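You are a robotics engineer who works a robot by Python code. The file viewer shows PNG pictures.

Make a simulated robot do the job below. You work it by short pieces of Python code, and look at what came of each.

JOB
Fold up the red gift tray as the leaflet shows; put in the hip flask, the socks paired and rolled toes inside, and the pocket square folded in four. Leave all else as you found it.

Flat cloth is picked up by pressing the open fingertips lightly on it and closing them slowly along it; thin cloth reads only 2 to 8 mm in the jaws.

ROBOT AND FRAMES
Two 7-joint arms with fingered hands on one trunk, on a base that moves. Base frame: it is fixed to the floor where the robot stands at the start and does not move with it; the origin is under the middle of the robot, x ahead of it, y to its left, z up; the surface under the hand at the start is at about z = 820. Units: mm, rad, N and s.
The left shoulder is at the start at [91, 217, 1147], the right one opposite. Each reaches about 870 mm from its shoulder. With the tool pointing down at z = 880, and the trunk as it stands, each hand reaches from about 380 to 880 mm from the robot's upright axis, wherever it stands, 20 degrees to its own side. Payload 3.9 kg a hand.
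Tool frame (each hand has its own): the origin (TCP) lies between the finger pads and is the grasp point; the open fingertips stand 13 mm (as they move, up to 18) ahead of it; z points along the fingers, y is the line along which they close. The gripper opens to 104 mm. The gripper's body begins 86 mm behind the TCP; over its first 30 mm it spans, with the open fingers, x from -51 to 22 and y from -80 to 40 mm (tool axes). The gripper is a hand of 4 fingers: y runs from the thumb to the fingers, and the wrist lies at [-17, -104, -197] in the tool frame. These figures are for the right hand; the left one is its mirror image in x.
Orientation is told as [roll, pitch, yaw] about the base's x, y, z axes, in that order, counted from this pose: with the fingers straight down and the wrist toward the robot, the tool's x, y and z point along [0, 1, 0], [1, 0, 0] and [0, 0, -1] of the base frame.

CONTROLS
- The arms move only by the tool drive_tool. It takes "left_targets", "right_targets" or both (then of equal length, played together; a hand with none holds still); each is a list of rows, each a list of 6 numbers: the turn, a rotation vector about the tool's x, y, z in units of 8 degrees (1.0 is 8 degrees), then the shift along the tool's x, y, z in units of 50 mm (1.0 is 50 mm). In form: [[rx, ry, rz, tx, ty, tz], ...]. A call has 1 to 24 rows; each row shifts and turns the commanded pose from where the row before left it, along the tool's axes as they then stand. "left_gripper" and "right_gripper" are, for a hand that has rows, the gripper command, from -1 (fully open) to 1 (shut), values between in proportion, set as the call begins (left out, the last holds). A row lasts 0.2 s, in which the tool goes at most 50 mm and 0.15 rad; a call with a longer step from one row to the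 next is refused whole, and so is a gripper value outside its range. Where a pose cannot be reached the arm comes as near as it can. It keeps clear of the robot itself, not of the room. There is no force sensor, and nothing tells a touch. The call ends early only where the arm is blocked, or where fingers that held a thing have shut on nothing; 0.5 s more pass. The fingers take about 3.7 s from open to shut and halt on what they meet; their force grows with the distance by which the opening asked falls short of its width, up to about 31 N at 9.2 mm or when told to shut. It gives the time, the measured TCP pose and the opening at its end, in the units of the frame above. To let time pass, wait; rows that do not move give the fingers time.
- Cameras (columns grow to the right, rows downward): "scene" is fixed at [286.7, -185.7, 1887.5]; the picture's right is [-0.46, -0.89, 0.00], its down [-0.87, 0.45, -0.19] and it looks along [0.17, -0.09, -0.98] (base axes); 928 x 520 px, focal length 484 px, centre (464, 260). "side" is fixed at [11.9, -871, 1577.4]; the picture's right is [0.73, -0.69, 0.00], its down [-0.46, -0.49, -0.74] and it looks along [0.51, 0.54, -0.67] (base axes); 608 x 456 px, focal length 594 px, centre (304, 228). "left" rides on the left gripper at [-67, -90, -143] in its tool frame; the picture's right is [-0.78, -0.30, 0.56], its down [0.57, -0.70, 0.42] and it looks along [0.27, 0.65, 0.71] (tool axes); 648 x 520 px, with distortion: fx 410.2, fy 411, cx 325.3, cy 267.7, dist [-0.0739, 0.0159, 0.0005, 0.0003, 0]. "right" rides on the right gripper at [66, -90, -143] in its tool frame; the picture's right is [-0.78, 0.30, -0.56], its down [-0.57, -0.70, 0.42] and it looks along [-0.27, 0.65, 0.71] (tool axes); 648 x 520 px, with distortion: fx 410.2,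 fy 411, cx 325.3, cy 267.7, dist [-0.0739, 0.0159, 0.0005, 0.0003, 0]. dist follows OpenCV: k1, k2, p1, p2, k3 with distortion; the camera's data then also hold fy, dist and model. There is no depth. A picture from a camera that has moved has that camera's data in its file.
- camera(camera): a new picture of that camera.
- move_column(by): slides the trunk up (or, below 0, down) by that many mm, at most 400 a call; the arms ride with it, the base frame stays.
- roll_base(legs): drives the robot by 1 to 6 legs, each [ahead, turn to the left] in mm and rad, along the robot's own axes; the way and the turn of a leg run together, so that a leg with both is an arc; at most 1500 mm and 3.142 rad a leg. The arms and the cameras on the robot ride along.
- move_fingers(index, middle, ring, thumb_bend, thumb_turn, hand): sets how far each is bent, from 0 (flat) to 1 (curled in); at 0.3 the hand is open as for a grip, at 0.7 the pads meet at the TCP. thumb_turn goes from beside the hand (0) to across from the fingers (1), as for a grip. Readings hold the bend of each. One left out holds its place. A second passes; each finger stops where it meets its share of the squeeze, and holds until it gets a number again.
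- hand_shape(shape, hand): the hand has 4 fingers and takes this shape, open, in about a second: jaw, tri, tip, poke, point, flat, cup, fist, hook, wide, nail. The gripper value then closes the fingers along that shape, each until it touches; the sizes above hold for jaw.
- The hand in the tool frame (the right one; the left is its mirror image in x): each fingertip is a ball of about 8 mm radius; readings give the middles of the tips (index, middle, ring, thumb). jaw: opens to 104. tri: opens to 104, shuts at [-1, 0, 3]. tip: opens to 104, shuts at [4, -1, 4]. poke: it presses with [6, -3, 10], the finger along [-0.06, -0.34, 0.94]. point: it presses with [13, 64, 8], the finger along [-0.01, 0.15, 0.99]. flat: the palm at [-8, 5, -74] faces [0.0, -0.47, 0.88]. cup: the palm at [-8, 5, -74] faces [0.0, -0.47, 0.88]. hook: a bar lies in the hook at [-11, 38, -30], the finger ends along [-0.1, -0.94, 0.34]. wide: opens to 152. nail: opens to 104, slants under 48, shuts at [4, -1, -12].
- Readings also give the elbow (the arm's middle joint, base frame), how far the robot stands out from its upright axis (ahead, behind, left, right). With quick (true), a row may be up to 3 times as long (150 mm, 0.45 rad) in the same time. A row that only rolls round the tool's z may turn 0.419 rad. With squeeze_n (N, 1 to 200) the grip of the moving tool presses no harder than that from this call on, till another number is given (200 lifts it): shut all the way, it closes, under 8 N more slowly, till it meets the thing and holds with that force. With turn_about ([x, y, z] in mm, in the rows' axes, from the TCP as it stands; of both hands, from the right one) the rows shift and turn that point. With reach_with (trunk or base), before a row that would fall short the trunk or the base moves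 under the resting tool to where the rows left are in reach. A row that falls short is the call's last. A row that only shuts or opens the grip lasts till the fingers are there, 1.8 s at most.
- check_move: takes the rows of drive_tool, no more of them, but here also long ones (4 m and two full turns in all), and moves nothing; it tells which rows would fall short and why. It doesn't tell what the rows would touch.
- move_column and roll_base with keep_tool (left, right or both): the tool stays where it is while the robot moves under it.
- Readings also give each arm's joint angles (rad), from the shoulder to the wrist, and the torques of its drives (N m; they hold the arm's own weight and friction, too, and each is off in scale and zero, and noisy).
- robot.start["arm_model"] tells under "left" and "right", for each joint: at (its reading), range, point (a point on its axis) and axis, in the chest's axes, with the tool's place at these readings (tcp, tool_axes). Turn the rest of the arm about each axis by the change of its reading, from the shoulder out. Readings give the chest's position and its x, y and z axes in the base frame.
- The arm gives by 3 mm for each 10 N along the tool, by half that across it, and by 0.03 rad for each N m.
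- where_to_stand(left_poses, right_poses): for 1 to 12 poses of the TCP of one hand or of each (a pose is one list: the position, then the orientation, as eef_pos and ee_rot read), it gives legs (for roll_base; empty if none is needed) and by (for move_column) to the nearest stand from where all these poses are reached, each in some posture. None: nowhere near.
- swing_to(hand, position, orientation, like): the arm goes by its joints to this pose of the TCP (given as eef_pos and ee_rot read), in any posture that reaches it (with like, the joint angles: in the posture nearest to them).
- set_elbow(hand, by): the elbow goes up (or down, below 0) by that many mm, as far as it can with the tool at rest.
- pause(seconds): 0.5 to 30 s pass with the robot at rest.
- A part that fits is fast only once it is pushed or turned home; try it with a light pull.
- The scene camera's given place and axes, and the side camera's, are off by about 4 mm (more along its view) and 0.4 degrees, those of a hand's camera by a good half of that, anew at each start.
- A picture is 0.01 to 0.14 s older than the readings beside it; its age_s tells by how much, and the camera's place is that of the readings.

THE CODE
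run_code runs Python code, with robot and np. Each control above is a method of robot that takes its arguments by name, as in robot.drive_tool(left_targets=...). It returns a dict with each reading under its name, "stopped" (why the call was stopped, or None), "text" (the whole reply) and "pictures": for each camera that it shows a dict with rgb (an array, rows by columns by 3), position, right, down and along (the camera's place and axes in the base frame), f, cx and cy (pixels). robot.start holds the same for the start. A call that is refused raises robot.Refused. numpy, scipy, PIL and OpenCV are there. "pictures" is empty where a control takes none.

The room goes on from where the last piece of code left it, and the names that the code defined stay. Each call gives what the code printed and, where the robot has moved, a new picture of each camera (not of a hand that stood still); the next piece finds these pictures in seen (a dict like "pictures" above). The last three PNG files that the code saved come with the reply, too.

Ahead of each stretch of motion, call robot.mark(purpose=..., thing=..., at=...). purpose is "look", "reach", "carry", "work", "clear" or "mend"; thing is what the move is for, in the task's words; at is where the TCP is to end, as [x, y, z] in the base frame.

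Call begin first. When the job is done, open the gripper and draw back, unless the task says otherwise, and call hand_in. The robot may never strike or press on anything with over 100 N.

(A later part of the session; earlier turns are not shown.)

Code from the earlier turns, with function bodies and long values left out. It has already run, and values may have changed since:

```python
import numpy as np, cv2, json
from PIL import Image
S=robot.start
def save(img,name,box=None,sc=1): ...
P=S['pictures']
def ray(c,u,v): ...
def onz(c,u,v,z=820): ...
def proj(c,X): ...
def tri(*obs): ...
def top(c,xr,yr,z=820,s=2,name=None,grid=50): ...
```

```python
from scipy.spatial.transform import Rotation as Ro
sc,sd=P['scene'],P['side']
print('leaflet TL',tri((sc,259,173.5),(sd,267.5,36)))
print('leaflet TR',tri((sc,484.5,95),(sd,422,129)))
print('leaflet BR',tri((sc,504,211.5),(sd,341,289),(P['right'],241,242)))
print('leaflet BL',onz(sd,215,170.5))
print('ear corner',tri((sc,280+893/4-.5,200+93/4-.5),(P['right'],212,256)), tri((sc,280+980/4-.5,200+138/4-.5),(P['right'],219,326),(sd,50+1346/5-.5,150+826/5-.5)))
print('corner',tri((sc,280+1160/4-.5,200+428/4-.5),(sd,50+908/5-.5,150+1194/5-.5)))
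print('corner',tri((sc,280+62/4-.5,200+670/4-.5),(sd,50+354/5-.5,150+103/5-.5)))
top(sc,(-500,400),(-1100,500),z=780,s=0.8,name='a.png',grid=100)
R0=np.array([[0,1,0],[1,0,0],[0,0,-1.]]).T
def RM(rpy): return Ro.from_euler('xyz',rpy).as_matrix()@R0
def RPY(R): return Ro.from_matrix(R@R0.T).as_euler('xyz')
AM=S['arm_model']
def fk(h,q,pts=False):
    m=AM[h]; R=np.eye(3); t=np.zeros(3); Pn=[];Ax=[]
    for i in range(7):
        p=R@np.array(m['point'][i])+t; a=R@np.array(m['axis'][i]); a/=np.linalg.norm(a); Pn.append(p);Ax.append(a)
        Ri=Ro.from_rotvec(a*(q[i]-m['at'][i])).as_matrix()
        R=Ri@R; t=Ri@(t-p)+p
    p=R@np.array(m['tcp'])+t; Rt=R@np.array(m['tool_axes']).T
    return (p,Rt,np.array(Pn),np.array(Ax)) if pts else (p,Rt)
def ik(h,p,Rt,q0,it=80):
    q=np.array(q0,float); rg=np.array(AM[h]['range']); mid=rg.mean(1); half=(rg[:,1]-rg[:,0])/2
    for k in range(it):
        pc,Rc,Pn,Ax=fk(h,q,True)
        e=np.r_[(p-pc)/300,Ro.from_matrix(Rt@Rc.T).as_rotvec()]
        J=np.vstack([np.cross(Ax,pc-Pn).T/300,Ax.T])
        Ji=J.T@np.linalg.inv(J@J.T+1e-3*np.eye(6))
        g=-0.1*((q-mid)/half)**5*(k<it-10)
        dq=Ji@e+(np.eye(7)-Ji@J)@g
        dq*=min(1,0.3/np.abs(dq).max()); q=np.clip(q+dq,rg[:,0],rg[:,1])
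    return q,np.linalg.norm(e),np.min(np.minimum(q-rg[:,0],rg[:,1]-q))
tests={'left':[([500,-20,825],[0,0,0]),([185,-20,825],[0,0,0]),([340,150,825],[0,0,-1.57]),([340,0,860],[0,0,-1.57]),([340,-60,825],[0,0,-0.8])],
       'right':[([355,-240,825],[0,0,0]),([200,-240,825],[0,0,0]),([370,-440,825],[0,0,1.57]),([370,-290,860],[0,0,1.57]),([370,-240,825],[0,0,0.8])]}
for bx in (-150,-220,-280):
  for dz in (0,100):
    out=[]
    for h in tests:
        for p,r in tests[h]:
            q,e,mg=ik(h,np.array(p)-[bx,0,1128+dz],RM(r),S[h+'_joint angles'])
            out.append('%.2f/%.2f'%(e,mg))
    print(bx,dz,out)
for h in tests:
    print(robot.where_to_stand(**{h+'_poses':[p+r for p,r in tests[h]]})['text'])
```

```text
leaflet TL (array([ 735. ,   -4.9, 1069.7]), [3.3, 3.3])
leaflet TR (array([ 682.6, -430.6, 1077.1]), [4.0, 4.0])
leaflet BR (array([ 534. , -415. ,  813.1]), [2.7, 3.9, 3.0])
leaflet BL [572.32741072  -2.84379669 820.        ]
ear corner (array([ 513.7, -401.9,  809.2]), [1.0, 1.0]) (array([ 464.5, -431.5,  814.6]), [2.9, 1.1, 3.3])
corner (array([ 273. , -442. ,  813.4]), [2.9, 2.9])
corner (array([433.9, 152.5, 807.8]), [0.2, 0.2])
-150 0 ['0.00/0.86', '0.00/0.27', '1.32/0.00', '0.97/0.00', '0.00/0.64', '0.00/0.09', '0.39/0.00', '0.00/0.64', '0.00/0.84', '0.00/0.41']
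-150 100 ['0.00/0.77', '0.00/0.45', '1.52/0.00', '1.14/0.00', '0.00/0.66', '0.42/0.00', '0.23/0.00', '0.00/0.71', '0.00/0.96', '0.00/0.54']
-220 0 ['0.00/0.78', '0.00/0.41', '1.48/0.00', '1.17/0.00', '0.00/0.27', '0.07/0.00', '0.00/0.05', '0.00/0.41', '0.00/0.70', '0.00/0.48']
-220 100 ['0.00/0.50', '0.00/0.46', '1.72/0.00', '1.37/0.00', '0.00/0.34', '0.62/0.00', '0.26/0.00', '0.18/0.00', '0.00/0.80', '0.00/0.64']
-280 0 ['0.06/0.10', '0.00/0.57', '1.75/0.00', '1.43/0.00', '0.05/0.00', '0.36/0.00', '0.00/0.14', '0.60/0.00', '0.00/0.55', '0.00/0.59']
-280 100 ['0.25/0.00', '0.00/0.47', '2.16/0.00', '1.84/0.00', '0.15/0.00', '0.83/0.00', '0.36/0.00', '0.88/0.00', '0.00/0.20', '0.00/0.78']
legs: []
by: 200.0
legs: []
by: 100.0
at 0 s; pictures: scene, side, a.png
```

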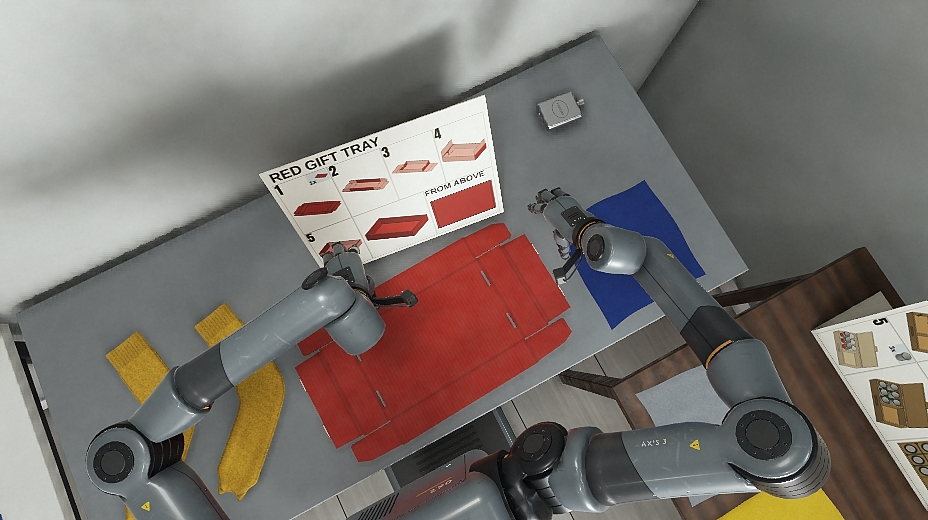

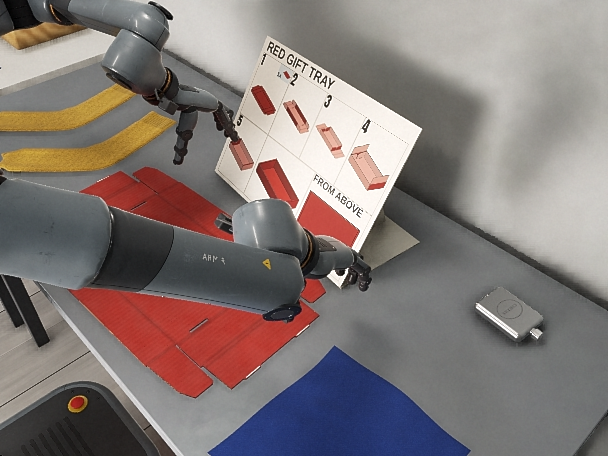

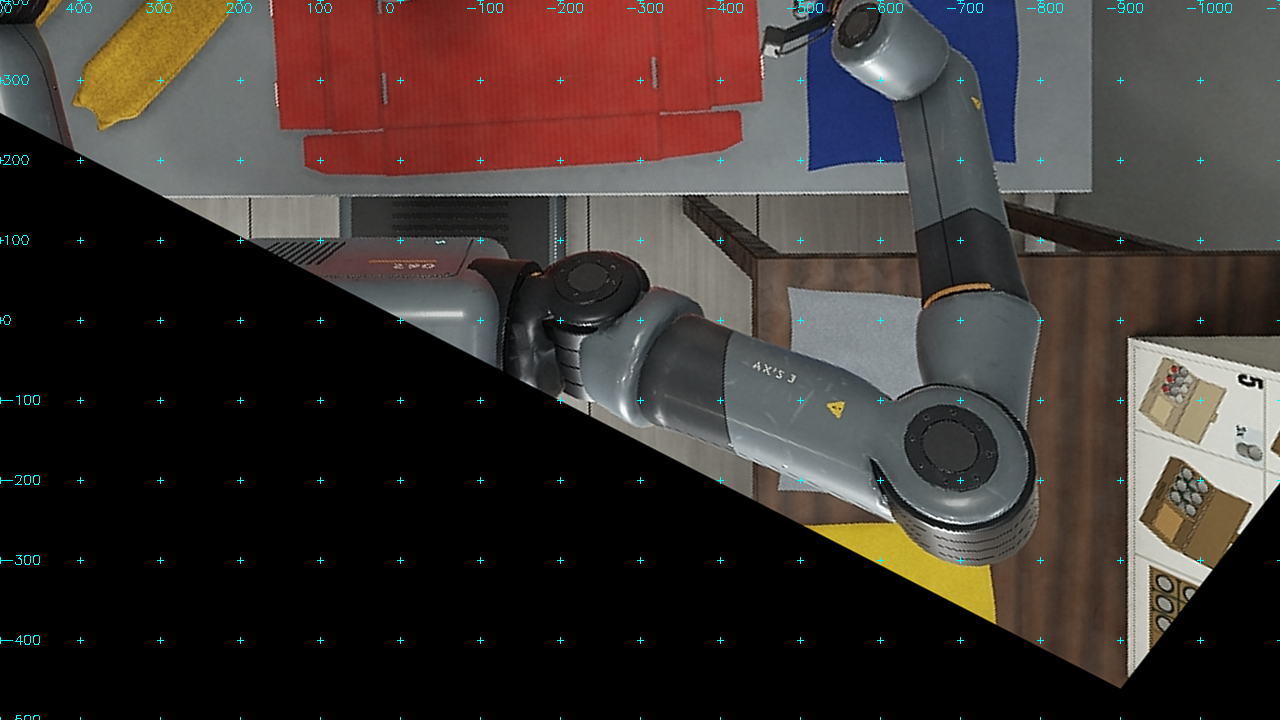

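```python
from scipy.optimize import least_squares
def ik(h,p,Rt,q0,w=0.02):
    rg=np.array(AM[h]['range']); mid=rg.mean(1); half=(rg[:,1]-rg[:,0])/2
    q0=np.clip(np.array(q0,float),rg[:,0]+1e-3,rg[:,1]-1e-3)
    def f(q):
        pc,Rc=fk(h,q)
        return np.r_[(p-pc)/300,Ro.from_matrix(Rt@Rc.T).as_rotvec(),w*((q-mid)/half)**4,0.1*w*(q-q0)]
    r=least_squares(f,q0,bounds=(rg[:,0],rg[:,1]),max_nfev=60)
    q=r.x; return q,np.linalg.norm(r.fun[:6]),np.min(np.minimum(q-rg[:,0],rg[:,1]-q))
def ikm(h,p,Rt,n=6):
    rg=np.array(AM[h]['range']); rs=np.random.RandomState(0); res=[]
    for k in range(n):
        q,e,mg=ik(h,p,Rt,S[h+'_joint angles'] if k==0 else rs.uniform(rg[:,0],rg[:,1]))
        if e<0.02: res.append((mg,q))
    return sorted(res,key=lambda a:-a[0])
for h in ('left','right'):
    p,R,Pn,Ax=fk(h,AM[h]['at'],True); print(h,Pn.round(0).tolist())
for bx,dz in ((0,100),(-120,0),(-120,100)):
    print(bx,dz)
    for h in tests:
        for p,r in tests[h]:
            q,e,mg=ik(h,np.array(p)-[bx,0,1128+dz],RM(r),S[h+'_joint angles'])
            res=ikm(h,np.array(p)-[bx,0,1128+dz],RM(r),4)
            print('  ',h,p,r,'near: %.2f/%.2f'%(e,mg),q.round(1),'best',(round(res[0][0],2),res[0][1].round(1)) if res else None)
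```

```text
left [[70.0, 154.0, 0.0], [90.0, 217.0, 19.0], [172.0, 245.0, 24.0], [373.0, 282.0, 38.0], [415.0, 178.0, 48.0], [393.0, -60.0, 28.0], [425.0, -60.0, -16.0]]
right [[70.0, -153.0, 0.0], [80.0, -222.0, 3.0], [59.0, -284.0, 60.0], [31.0, -446.0, 182.0], [117.0, -489.0, 122.0], [318.0, -473.0, -6.0], [352.0, -473.0, -50.0]]
0 100
   left [500, -20, 825] [0, 0, 0] near: 0.00/0.53 [ 1.6  0.5 -1.9  1.7 -2.3  1.  -1.3] best (np.float64(0.63), array([ 0.9,  0.6, -1.5,  1.9,  0.3, -1.3,  1.7]))
   left [185, -20, 825] [0, 0, 0] near: 0.00/0.25 [ 1.8 -0.1 -2.   2.2 -2.2  1.6 -0.3] best (np.float64(0.25), array([ 1.8, -0.1, -2. ,  2.2, -2.2,  1.6, -0.3]))
   left [340, 150, 825] [0, 0, -1.57] near: 0.00/0.02 [ 1.9  1.  -2.6  2.1 -2.6 -0.2 -2.4] best (np.float64(0.5), array([ 0.7,  1.4, -1.4,  2. , -1.2,  0.6,  1.8]))
   left [340, 0, 860] [0, 0, -1.57] near: 0.00/0.28 [ 2.   0.7 -2.3  2.  -2.3 -0.1 -2.3] best (np.float64(0.51), array([ 0.3,  0.8, -0.8,  2. , -2. ,  1.1,  2.4]))
   left [340, -60, 825] [0, 0, -0.8] near: 0.00/0.23 [ 1.3  0.7 -1.7  2.1 -2.6  0.9 -1.9] best (np.float64(0.23), array([ 1.3,  0.7, -1.7,  2.1, -2.6,  0.9, -1.9]))
   right [355, -240, 825] [0, 0, 0] near: 0.00/0.09 [-0.2  1.4 -0.8  2.4 -0.2 -0.9  1.5] best (np.float64(0.13), array([-0.3,  1.3, -0.3,  2.4, -2.7,  0.9, -2.1]))
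   right [200, -240, 825] [0, 0, 0] near: 0.01/0.00 [ 0.7  1.7 -2.4  2.5 -0.9 -1.1  2.2] best (np.float64(0.0), array([ 0.7,  1.7, -2.4,  2.5, -0.9, -1.1,  2.2]))
   right [370, -440, 825] [0, 0, 1.57] near: 0.00/0.92 [ 0.3  1.6 -1.1  1.5 -0.6  1.   0.9] best (np.float64(0.92), array([ 0.3,  1.6, -1.1,  1.5, -0.6,  1. ,  0.9]))
   right [370, -290, 860] [0, 0, 1.57] near: 0.00/0.64 [ 0.4  1.7 -1.1  1.9 -0.8  0.8  1.3] best (np.float64(0.64), array([ 0.4,  1.7, -1.1,  1.9, -0.8,  0.8,  1.3]))
   right [370, -240, 825] [0, 0, 0.8] near: 0.00/0.31 [ 0.9  1.7 -1.9  2.2 -0.4 -0.1  1.5] best (np.float64(0.31), array([ 0.9,  1.7, -1.9,  2.2, -0.4, -0.1,  1.5]))
-120 0
   left [500, -20, 825] [0, 0, 0] near: 0.00/0.83 [ 1.6  0.6 -1.7  1.4 -2.   1.  -1.8] best (np.float64(0.83), array([ 1.6,  0.6, -1.7,  1.4, -2. ,  1. , -1.8]))
   left [185, -20, 825] [0, 0, 0] near: 0.00/0.24 [ 2.1  0.3 -1.9  2.3 -2.   1.2 -0.6] best (np.float64(0.24), array([ 2.1,  0.3, -1.9,  2.3, -2. ,  1.2, -0.6]))
   left [340, 150, 825] [0, 0, -1.57] near: 0.01/0.00 [ 2.1  0.9 -2.6  1.9 -2.9 -0.5 -1.9] best (np.float64(0.72), array([ 1. ,  1.4, -1.4,  1.8, -1. ,  0.8,  1.8]))
   left [340, 0, 860] [0, 0, -1.57] near: 0.00/0.10 [ 2.3  0.5 -2.5  1.8 -2.5 -0.5 -1.8] best (np.float64(0.74), array([ 1.5,  1. , -1.7,  1.8, -1. ,  0.6,  2.2]))
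   left [340, -60, 825] [0, 0, -0.8] near: 0.00/0.64 [ 1.7  0.8 -1.8  1.9 -2.   0.6 -2.2] best (np.float64(0.64), array([ 1.7,  0.8, -1.8,  1.9, -2. ,  0.6, -2.2]))
   right [355, -240, 825] [0, 0, 0] near: 0.00/0.15 [-1.   2.4  0.4  2.3  0.3 -0.6  2.1] best (np.float64(0.15), array([-1. ,  2.4,  0.4,  2.3,  0.3, -0.6,  2.1]))
   right [200, -240, 825] [0, 0, 0] near: 0.13/0.00 [-0.6  2.6 -0.3  2.5 -0.6 -0.6  2.9] best None
   right [370, -440, 825] [0, 0, 1.57] near: 0.00/0.69 [ 0.8  1.5 -1.3  1.2 -0.6  1.3  1.1] best (np.float64(0.7), array([ 0.9,  1.5, -1.4,  1.2, -0.6,  1.3,  1.1]))
   right [370, -290, 860] [0, 0, 1.57] near: 0.00/0.89 [ 0.9  1.5 -1.2  1.6 -0.8  1.1  1.5] best (np.float64(0.91), array([ 1. ,  1.5, -1.3,  1.6, -0.7,  1.1,  1.5]))
   right [370, -240, 825] [0, 0, 0.8] near: 0.00/0.54 [ 1.2  1.6 -1.7  1.9 -1.1  0.4  2.5] best (np.float64(0.55), array([ 1.2,  1.6, -1.7,  1.9, -1.1,  0.4,  2.5]))
-120 100
   left [500, -20, 825] [0, 0, 0] near: 0.00/0.71 [ 1.5  0.4 -1.8  1.2 -2.2  0.8 -1.7] best (np.float64(0.88), array([ 1. ,  0.5, -1.4,  1.5,  0.4, -1.1,  1.5]))
   left [185, -20, 825] [0, 0, 0] near: 0.00/0.43 [ 1.9  0.1 -2.   2.1 -2.3  1.3 -0.5] best (np.float64(0.43), array([ 1.9,  0.1, -2.1,  2.1, -2.3,  1.3, -0.5]))
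   left [340, 150, 825] [0, 0, -1.57] near: 0.00/0.02 [ 1.9  0.8 -2.5  1.7 -2.7 -0.5 -2.2] best (np.float64(0.89), array([ 0.9,  1.2, -1.4,  1.6, -1. ,  0.7,  1.7]))
   left [340, 0, 860] [0, 0, -1.57] near: 0.00/0.14 [ 2.   0.5 -2.4  1.7 -2.5 -0.4 -2. ] best (np.float64(0.87), array([ 1.2,  0.9, -1.6,  1.6, -1.1,  0.6,  2.1]))
   left [340, -60, 825] [0, 0, -0.8] near: 0.00/0.54 [ 1.4  0.7 -1.8  1.7 -2.3  0.6 -2.1] best (np.float64(0.56), array([ 0.9,  0.7, -1.5,  2. ,  0.4, -0.9,  1. ]))
   right [355, -240, 825] [0, 0, 0] near: 0.00/0.33 [ 0.4  1.3 -1.1  2.2  0.2 -0.9  1.5] best (np.float64(0.33), array([ 0.4,  1.3, -1.1,  2.2,  0.2, -0.9,  1.5]))
   right [200, -240, 825] [0, 0, 0] near: 0.00/0.04 [-0.3  1.5 -0.9  2.5 -0.3 -0.9  1.6] best (np.float64(0.07), array([-0.6,  1.2, -0.1,  2.4, -2.8,  0.9, -2.2]))
   right [370, -440, 825] [0, 0, 1.57] near: 0.00/0.76 [ 0.7  1.3 -1.3  1.  -0.6  1.3  1. ] best (np.float64(0.77), array([ 0.7,  1.3, -1.4,  1. , -0.6,  1.2,  1. ]))
   right [370, -290, 860] [0, 0, 1.57] near: 0.00/0.99 [ 0.7  1.4 -1.2  1.4 -0.8  1.   1.4] best (np.float64(1.02), array([ 0.8,  1.4, -1.3,  1.4, -0.8,  1. ,  1.4]))
   right [370, -240, 825] [0, 0, 0.8] near: 0.00/0.75 [ 1.1  1.4 -1.8  1.8 -0.9  0.2  2.2] best (np.float64(0.75), array([ 1.1,  1.4, -1.8,  1.8, -0.9,  0.2,  2.2]))
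at 0 s; pictures: none, as the robot has not moved
```

```python
last=S
def st(r,full=False):
    global last
    last=r
    if r.get('stopped'): print('STOPPED:',r['stopped'])
    for h in ('left','right'):
        print(h,np.round(r[h+'_eef_pos'],1),np.round(r[h+'_ee_rot'],3),r[h+'_shape'],'gap',r[h+'_finger_gap'],'q',np.round(r[h+'_joint angles'],2))
        if full: print('    bend',r[h+'_bend'],'tips',r[h+'_fingertips'],'tq',r[h+'_joint torques'],'elb',r[h+'_elbow'])
    if full: print('base',r['robot x, y, heading'],'chest',r['chest position'],'t',r['clock'])
robot.mark(purpose='reach',thing='red gift tray',at=[510,-30,830])
r=robot.roll_base(legs=[[-130,0]],keep_tool='both'); print(r['text'][:300]); st(r)
r=robot.move_column(by=100,keep_tool='both'); st(r)
r=robot.hand_shape(shape='nail',hand='left'); st(r,True)
```

```text
clock: 3.7
left_eef_pos: [497.4, -76.2, 958.5]
left_ee_rot: [-0.002, 0.007, 0.0]
left_finger_gap: 103.5
left_shape: jaw
left_bend: [0.3, 0.3, 0.3, 0.3, 0.98]
left_fingertips: [[-11.3, 58.8, 2.7], [11.1, 60.1, 4.5], [34.8, 60.0, 0.6], [0.2, -60.2, 0.5]]
left_joint angles: [1.539, 0.52, -1.196, 1.292,
left [497.4 -76.2 958.5] [-0.002  0.007  0.   ] jaw gap 103.5 q [ 1.54  0.52 -1.2   1.29 -2.12  1.35 -2.03]
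right [ 426.9 -455.2  925.6] [ 0.003 -0.005  0.005] jaw gap 103.7 q [-0.64  2.19  0.1   1.57 -0.7   0.4   2.82]
left [497.4 -75.6 957.3] [-0.004  0.007  0.002] jaw gap 103.5 q [ 1.42  0.46 -1.28  1.26 -2.24  1.22 -1.95]
right [ 426.9 -455.2  925.1] [ 0.004 -0.005  0.007] jaw gap 103.7 q [-1.16  2.29  0.33  1.6   0.    0.09  2.15]
left [497.5 -75.9 958.3] [-0.004  0.007  0.002] nail gap 98.3 q [ 1.42  0.46 -1.28  1.26 -2.24  1.22 -1.95]
    bend [0.32, 0.9, 0.92, 0.3, 0.98] tips [[-12.4, 58.1, 3.6], [11.3, -2.8, -41.8], [29.8, -7.7, -48.2], [0.2, -60.2, 0.5]] tq [20.74, 3.82, 8.64, 0.39, 0.08, -0.37, 0.3] elb [248.0, 247.0, 1214.0]
right [ 427.  -455.2  925.4] [ 0.005 -0.005  0.005] jaw gap 103.7 q [-1.15  2.29  0.33  1.6   0.    0.09  2.16]
    bend [0.3, 0.3, 0.3, 0.3, 0.98] tips [[12.7, 59.2, 2.1], [-11.2, 60.1, 4.1], [-36.0, 60.4, -0.3], [-0.5, -59.5, 0.6]] tq [8.26, 1.78, 5.02, -3.87, 0.44, -0.36, 0.07] elb [50.1, -461.0, 1338.9]
base [-130.7, -2.0, 0.002] chest [-128.7, -0.7, 1226.2] t 6.7
at 7 s; pictures: scene, left, side
```

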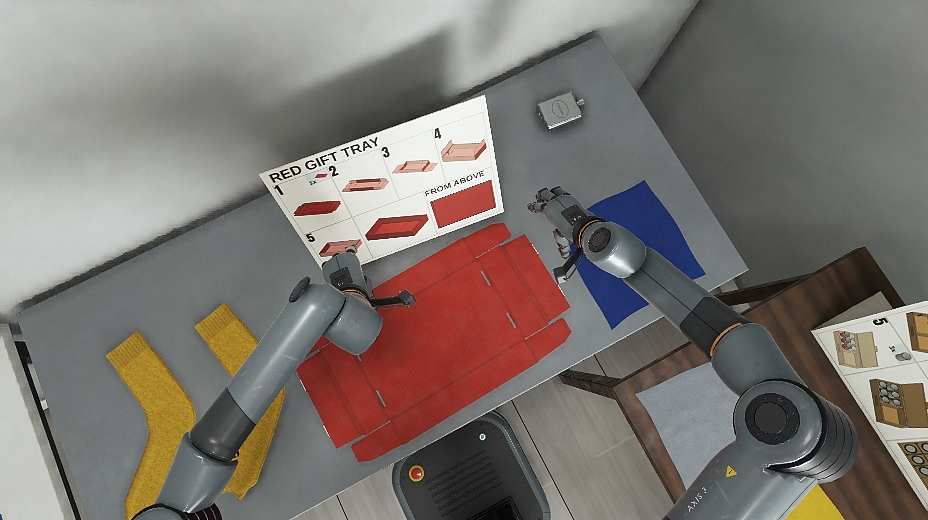

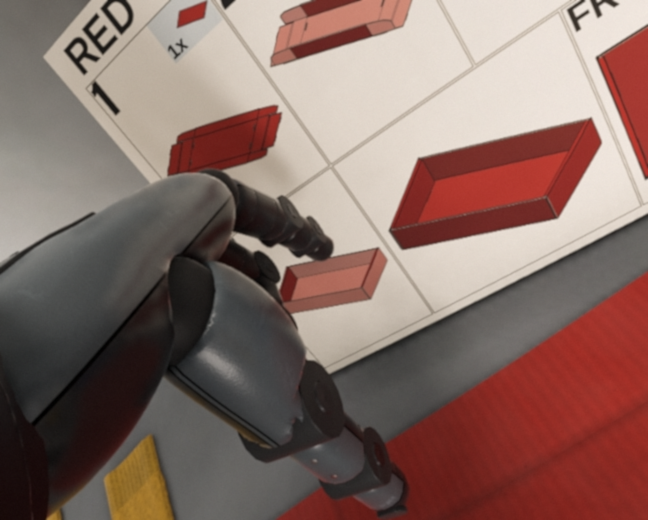

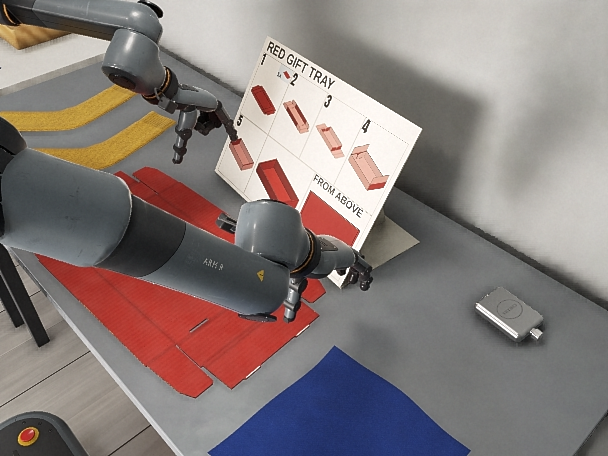

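```python
from scipy.spatial.transform import Slerp
CMD={}
def meas(h,r=None):
    r=r or last; return np.array(r[h+'_eef_pos'],float),RM(r[h+'_ee_rot'])
def sync(*hs):
    for h in hs or ('left','right'): CMD[h]=meas(h)
def asR(R): 
    R=np.asarray(R,float); return R if R.shape==(3,3) else RM(R)
def interp(a,b,t):
    return a[0]+(b[0]-a[0])*t, a[1]@Ro.from_rotvec(Ro.from_matrix(a[1].T@b[1]).as_rotvec()*t).as_matrix()
def plan(keys):
    """keys: list of dict(L=(p,R),R=(p,R),v=mm/row,w=rad/row,n=rows) -> poses per hand"""
    hs=[h for h,k in (('left','L'),('right','R')) if any(k in d for d in keys)]
    cur={h:CMD[h] for h in hs}; out={h:[] for h in hs}
    for d in keys:
        tg={}; n=d.get('n',1)
        for h in hs:
            k=d.get(h[0].upper())
            tg[h]=cur[h] if k is None else (np.array(k[0],float),cur[h][1] if k[1] is None else asR(k[1]))
            n=max(n,int(np.ceil(np.linalg.norm(tg[h][0]-cur[h][0])/d.get('v',40)-1e-6)),int(np.ceil(Ro.from_matrix(cur[h][1].T@tg[h][1]).magnitude()/d.get('w',0.14)-1e-6)))
        for h in hs:
            out[h]+=[interp(cur[h],tg[h],(i+1)/n) for i in range(n)]; cur[h]=tg[h]
    return out
def torows(start,poses):
    rows=[];p,R=start
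    for p2,R2 in poses:
        rows.append([float(x) for x in np.r_[Ro.from_matrix(R.T@R2).as_rotvec()/np.radians(8),R.T@(p2-p)/50]]); p,R=p2,R2
    return rows
def chk(keys):
    po=plan(keys); n=len(next(iter(po.values()))); k=int(np.ceil(n/24))
    idx=list(range(n-1,-1,-k))[::-1]
    r=robot.check_move(**{h+'_targets':torows(CMD[h],[po[h][i] for i in idx]) for h in po}); print(n,'rows;',r['text'][:900]); return r
def go(keys,gl=None,gr=None,full=False,quiet=False,**kw):
    global last
    po=plan(keys); n=len(next(iter(po.values()))); nc=int(np.ceil(n/24)); b=np.linspace(0,n,nc+1).round().astype(int)
    for i,j in zip(b[:-1],b[1:]):
        a={h+'_targets':torows(CMD[h],po[h][i:j]) for h in po}
        if i==0:
            if gl is not None: a['left_gripper']=gl
            if gr is not None: a['right_gripper']=gr
            a.update(kw)
        else: a.update({k:v for k,v in kw.items() if k=='reach_with'})
        r=robot.drive_tool(**a); last=r
        for h in po: CMD[h]=po[h][j-1]
        if r.get('stopped'):
            print('STOPPED:',r['stopped']); sync(*po.keys()); break
    if not quiet:
        for h in po:
            p,R=meas(h); print(h,p,np.round(r[h+'_ee_rot'],3),'err',(p-CMD[h][0]).round(1),Ro.from_matrix(R@CMD[h][1].T).as_rotvec().round(3),'gap',r[h+'_finger_gap'],'q',np.round(r[h+'_joint angles'],2))
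            if full: print('    bend',r[h+'_bend'],'tips',r[h+'_fingertips'],'tq',r[h+'_joint torques'])
    return r
def G(gap): return float(np.clip(1-2*gap/104,-1,1))
def chest(): return np.array(last['chest position']),np.array(last['chest axes']).T
def ikw(h,p,R,q0=None):
    c,A=chest(); return ik(h,A.T@(np.array(p)-c),A.T@asR(R),last[h+'_joint angles'] if q0 is None else q0)
def tips(h,r=None):
    r=r or last; p,R=meas(h,r); return (p+np.array(r[h+'_fingertips'])@R.T).round(1)
sync()
L0=seen['left']
YAW=0.058
robot.mark(purpose='reach',thing='far long wall of the red gift tray',at=[485,-35,880])
r=go([dict(L=([485,-35,880],[0,0,YAW]),n=8)],gl=G(40),full=True)
q,e,mg=ikw('right',[365,-240,885],[0,0,0.7],[1.0,1.4,-1.6,1.8,-0.9,0.2,2.2]); print(q,e,mg)
robot.mark(purpose='reach',thing='floor of the red gift tray',at=[365,-240,885])
r=robot.swing_to(hand='right',position=[365,-240,885],orientation=[0,0,0.7],like=[float(x) for x in q]); st(r,True); sync('right')
```

```text
left [485.2 -34.5 879.6] [0.002 0.004 0.056] err [ 0.2  0.5 -0.4] [ 0.002  0.004 -0.002] gap 40.1 q [ 1.31  0.52 -1.38  1.33 -2.35  1.15 -1.82]
    bend [0.65, 0.93, 0.95, 0.44, 1.0] tips [[-10.7, 27.8, -12.0], [10.9, -2.5, -46.2], [30.0, -7.4, -54.1], [-1.1, -28.5, -13.4]] tq [19.86, 2.76, 8.48, 0.5, 0.06, -0.34, 0.31]
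[ 1.34826369  1.55527507 -1.95690881  1.87664254 -1.10855766  0.23481349
  2.58369188] 0.0013035197465751148 0.41827811630538214
left [485.1 -34.9 880. ] [0.002 0.004 0.056] nail gap 40.1 q [ 1.3   0.51 -1.38  1.32 -2.35  1.14 -1.82]
    bend [0.65, 0.93, 0.95, 0.44, 1.0] tips [[-10.7, 27.8, -12.0], [10.9, -2.5, -46.2], [30.0, -7.4, -54.1], [-1.1, -28.5, -13.4]] tq [20.12, 3.22, 8.4, 0.42, 0.02, -0.3, 0.29] elb [240.0, 271.1, 1185.2]
right [ 365.2 -239.6  884.9] [0.002 0.002 0.703] jaw gap 103.7 q [ 1.33  1.55 -1.94  1.87 -1.12  0.24  2.59]
    bend [0.3, 0.3, 0.3, 0.3, 0.98] tips [[12.7, 59.2, 2.1], [-11.2, 60.1, 4.1], [-36.0, 60.4, -0.3], [-0.5, -59.5, 0.6]] tq [8.52, 4.8, 6.63, -0.48, 0.8, -0.53, 0.08] elb [74.1, -482.9, 1284.9]
base [-130.7, -2.0, 0.002] chest [-128.8, -0.8, 1228.4] t 13.6
at 14 s; pictures: scene, right, left, side
```

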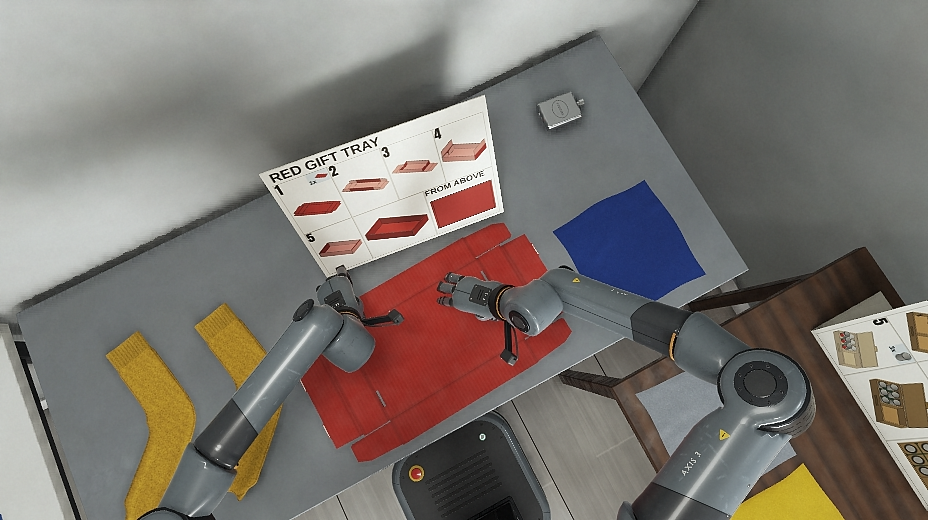

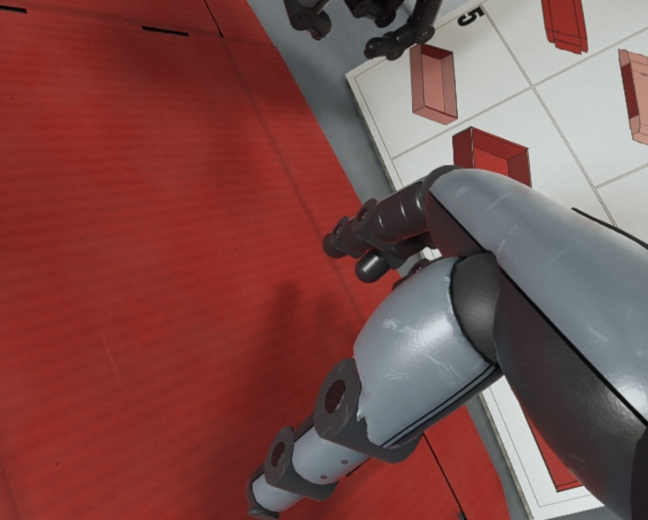

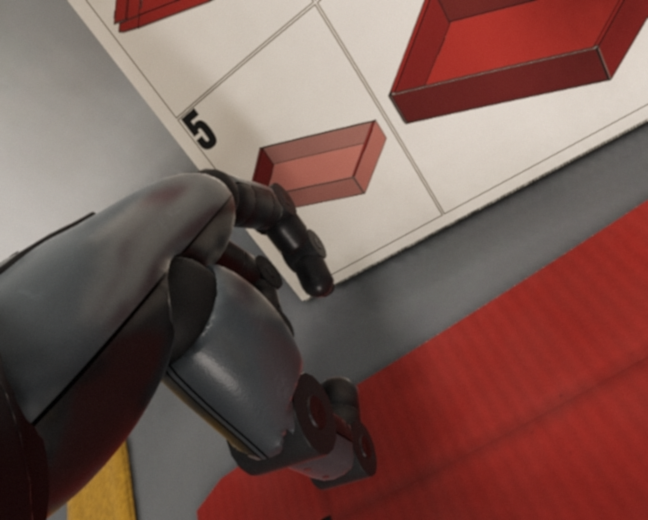

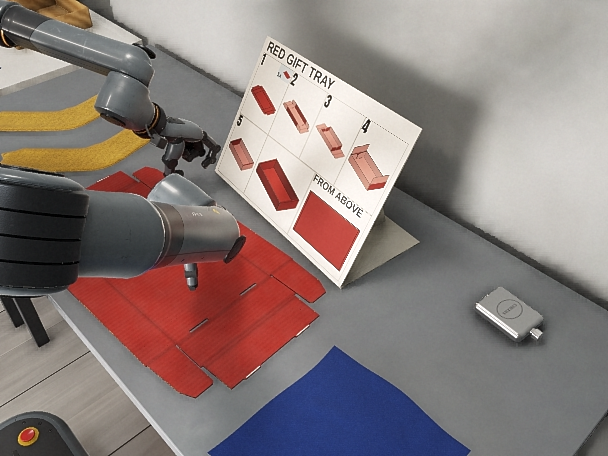

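```python
L1=seen['left'];R1=seen['right'];SC1=seen['scene'];SD1=seen['side']
save(R1['rgb'],'a.png',(270,0,460,100),8)
save(L1['rgb'],'b.png',(230,170,430,500),4)
print(tips('left'))
print('leaflet BL',tri((L1,303,301),(R1,345,75)),onz(SC1,327,277),onz(SD1,215,170.5))
print('panel line bottom L0-L1',tri((L0,432,314),(L1,443,213)))
print('panel line bottom P-L1',tri((P['left'],427,314),(L1,443,213)))
print(proj(R1,tips('left')))
a=top(R1,(250,600),(-200,150),s=2); b=top(L1,(250,600),(-200,150),s=2)
Image.fromarray(np.hstack([a,b])).save('c.png')
```

```text
[[513.5 -44.  891.9]
 [482.2 -24.2 926.2]
 [476.3  -5.5 934.2]
 [456.8 -37.6 893.5]]
leaflet BL (array([546.1, -11.5, 844.8]), [2.2, 2.2]) [580.41880039   7.23216286 820.        ] [572.32741072  -2.84379669 820.        ]
panel line bottom L0-L1 (array([ 551. , -105.5,  833.7]), [0.4, 0.4])
panel line bottom P-L1 (array([ 552.3, -105.1,  832.4]), [0.9, 0.9])
[[366.04299621  54.53783211]
 [354.52256054 -13.19378463]
 [344.13014996 -44.93863641]
 [309.21614645  31.17524569]]
at 14 s; pictures: a.png, b.png, c.png
```

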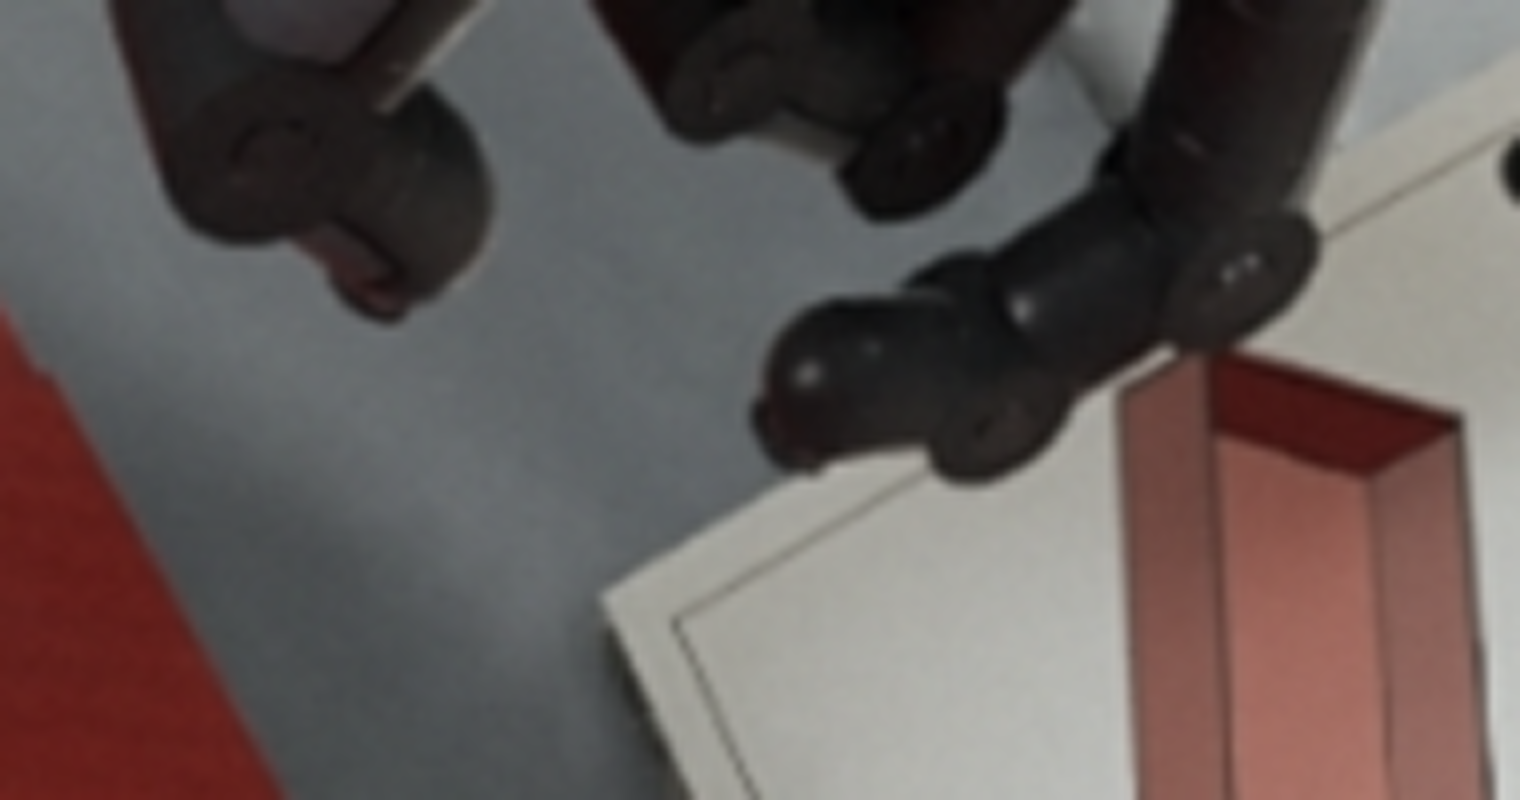

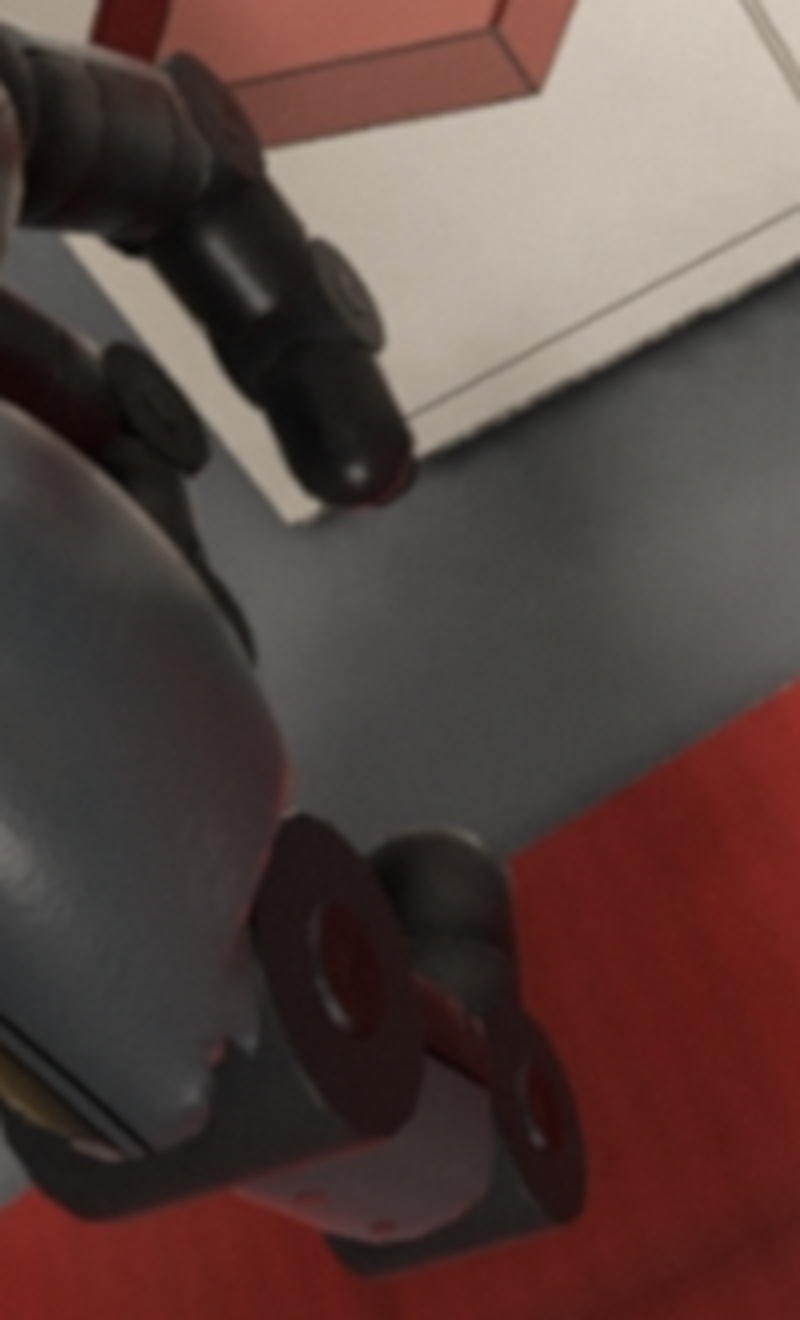

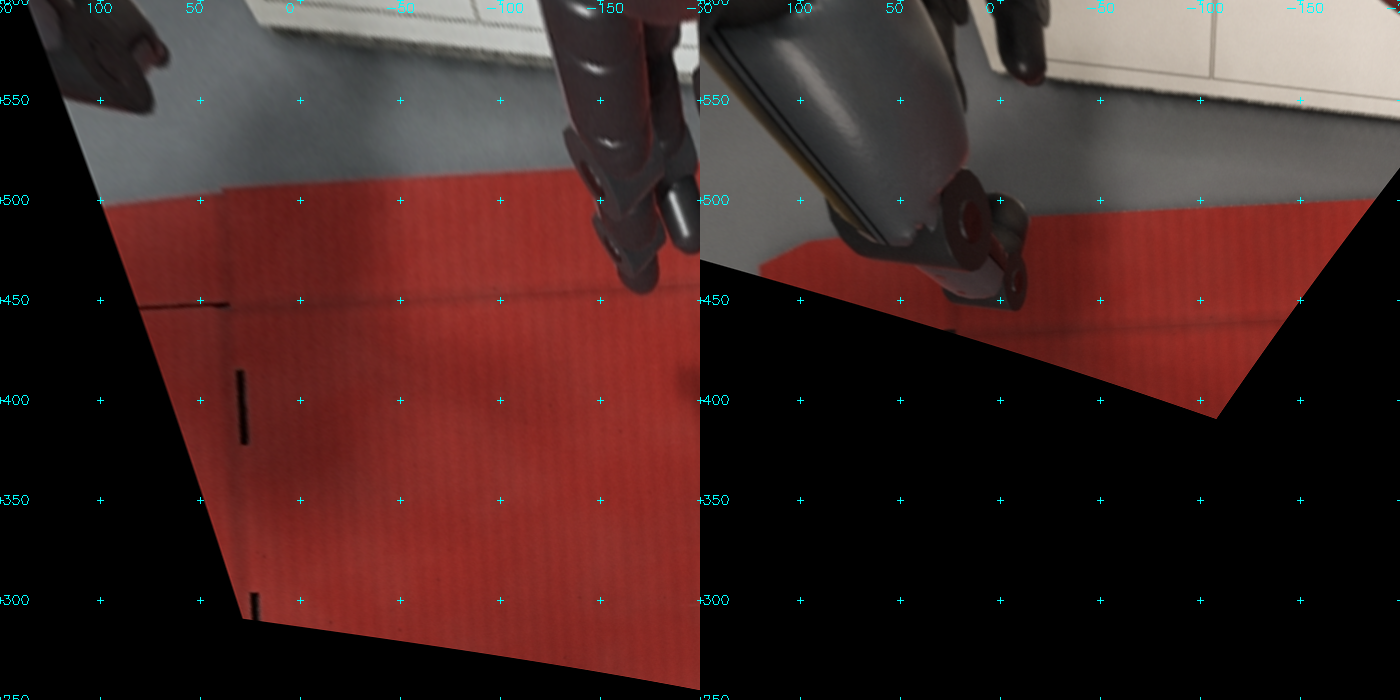

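```python
pL,RL=meas('left')
T=tips('left')
print('proj own',proj(L1,T))
def shifted(c,X,uv):
    o,d=ray(c,*uv); D=X-o; off=D-d*(D@d); c2=dict(c); c2['position']=np.array(c['position'])+off; print('off',off.round(1)); return c2
Lc=shifted(L1,T[0],(316.3-.5,280-.5)); Rc=shifted(R1,T[0],(375.6-.5,47.5-.5))
for n,a,b in (('DIP disc',(317,243),(394.4,53.1)),('PIP disc',(283,198),(425,34)),('nail',(330,292.5),(365.6,55)),('thumb IP disc',(230+545/4,170+1105/4),(270+275/8,155/8))):
    X,e=tri((Lc,a[0]-.5,a[1]-.5),(Rc,b[0]-.5,b[1]-.5)); print(n,((X-pL)@RL).round(1),e)
def gam(img,g=0.5): return (255*(img/255.)**g).astype(np.uint8)
save(gam(R1['rgb']),'a.png',(280,0,420,75),11)
save(gam(R1['rgb']),'b.png',(230,440,340,520),10)
save(gam(R1['rgb']),'c.png',(310,190,420,290),10)
```

```text
proj own [[314.06883238 278.25826933]
 [236.58070948 334.27333513]
 [184.5425703  366.67343165]
 [334.68115947 401.43697863]]
off [0.6 0.3 0.7]
off [-3.5 -0.5 -8. ]
DIP disc [-19.5  40.5 -17.3] [0.6, 0.6]
PIP disc [-22.   50.8 -41. ] [0.4, 0.4]
nail [-11.1  23.6  -3.9] [0.3, 0.3]
thumb IP disc [ -7.6 -48.5 -17. ] [0.2, 0.2]
at 14 s; pictures: a.png, b.png, c.png
```

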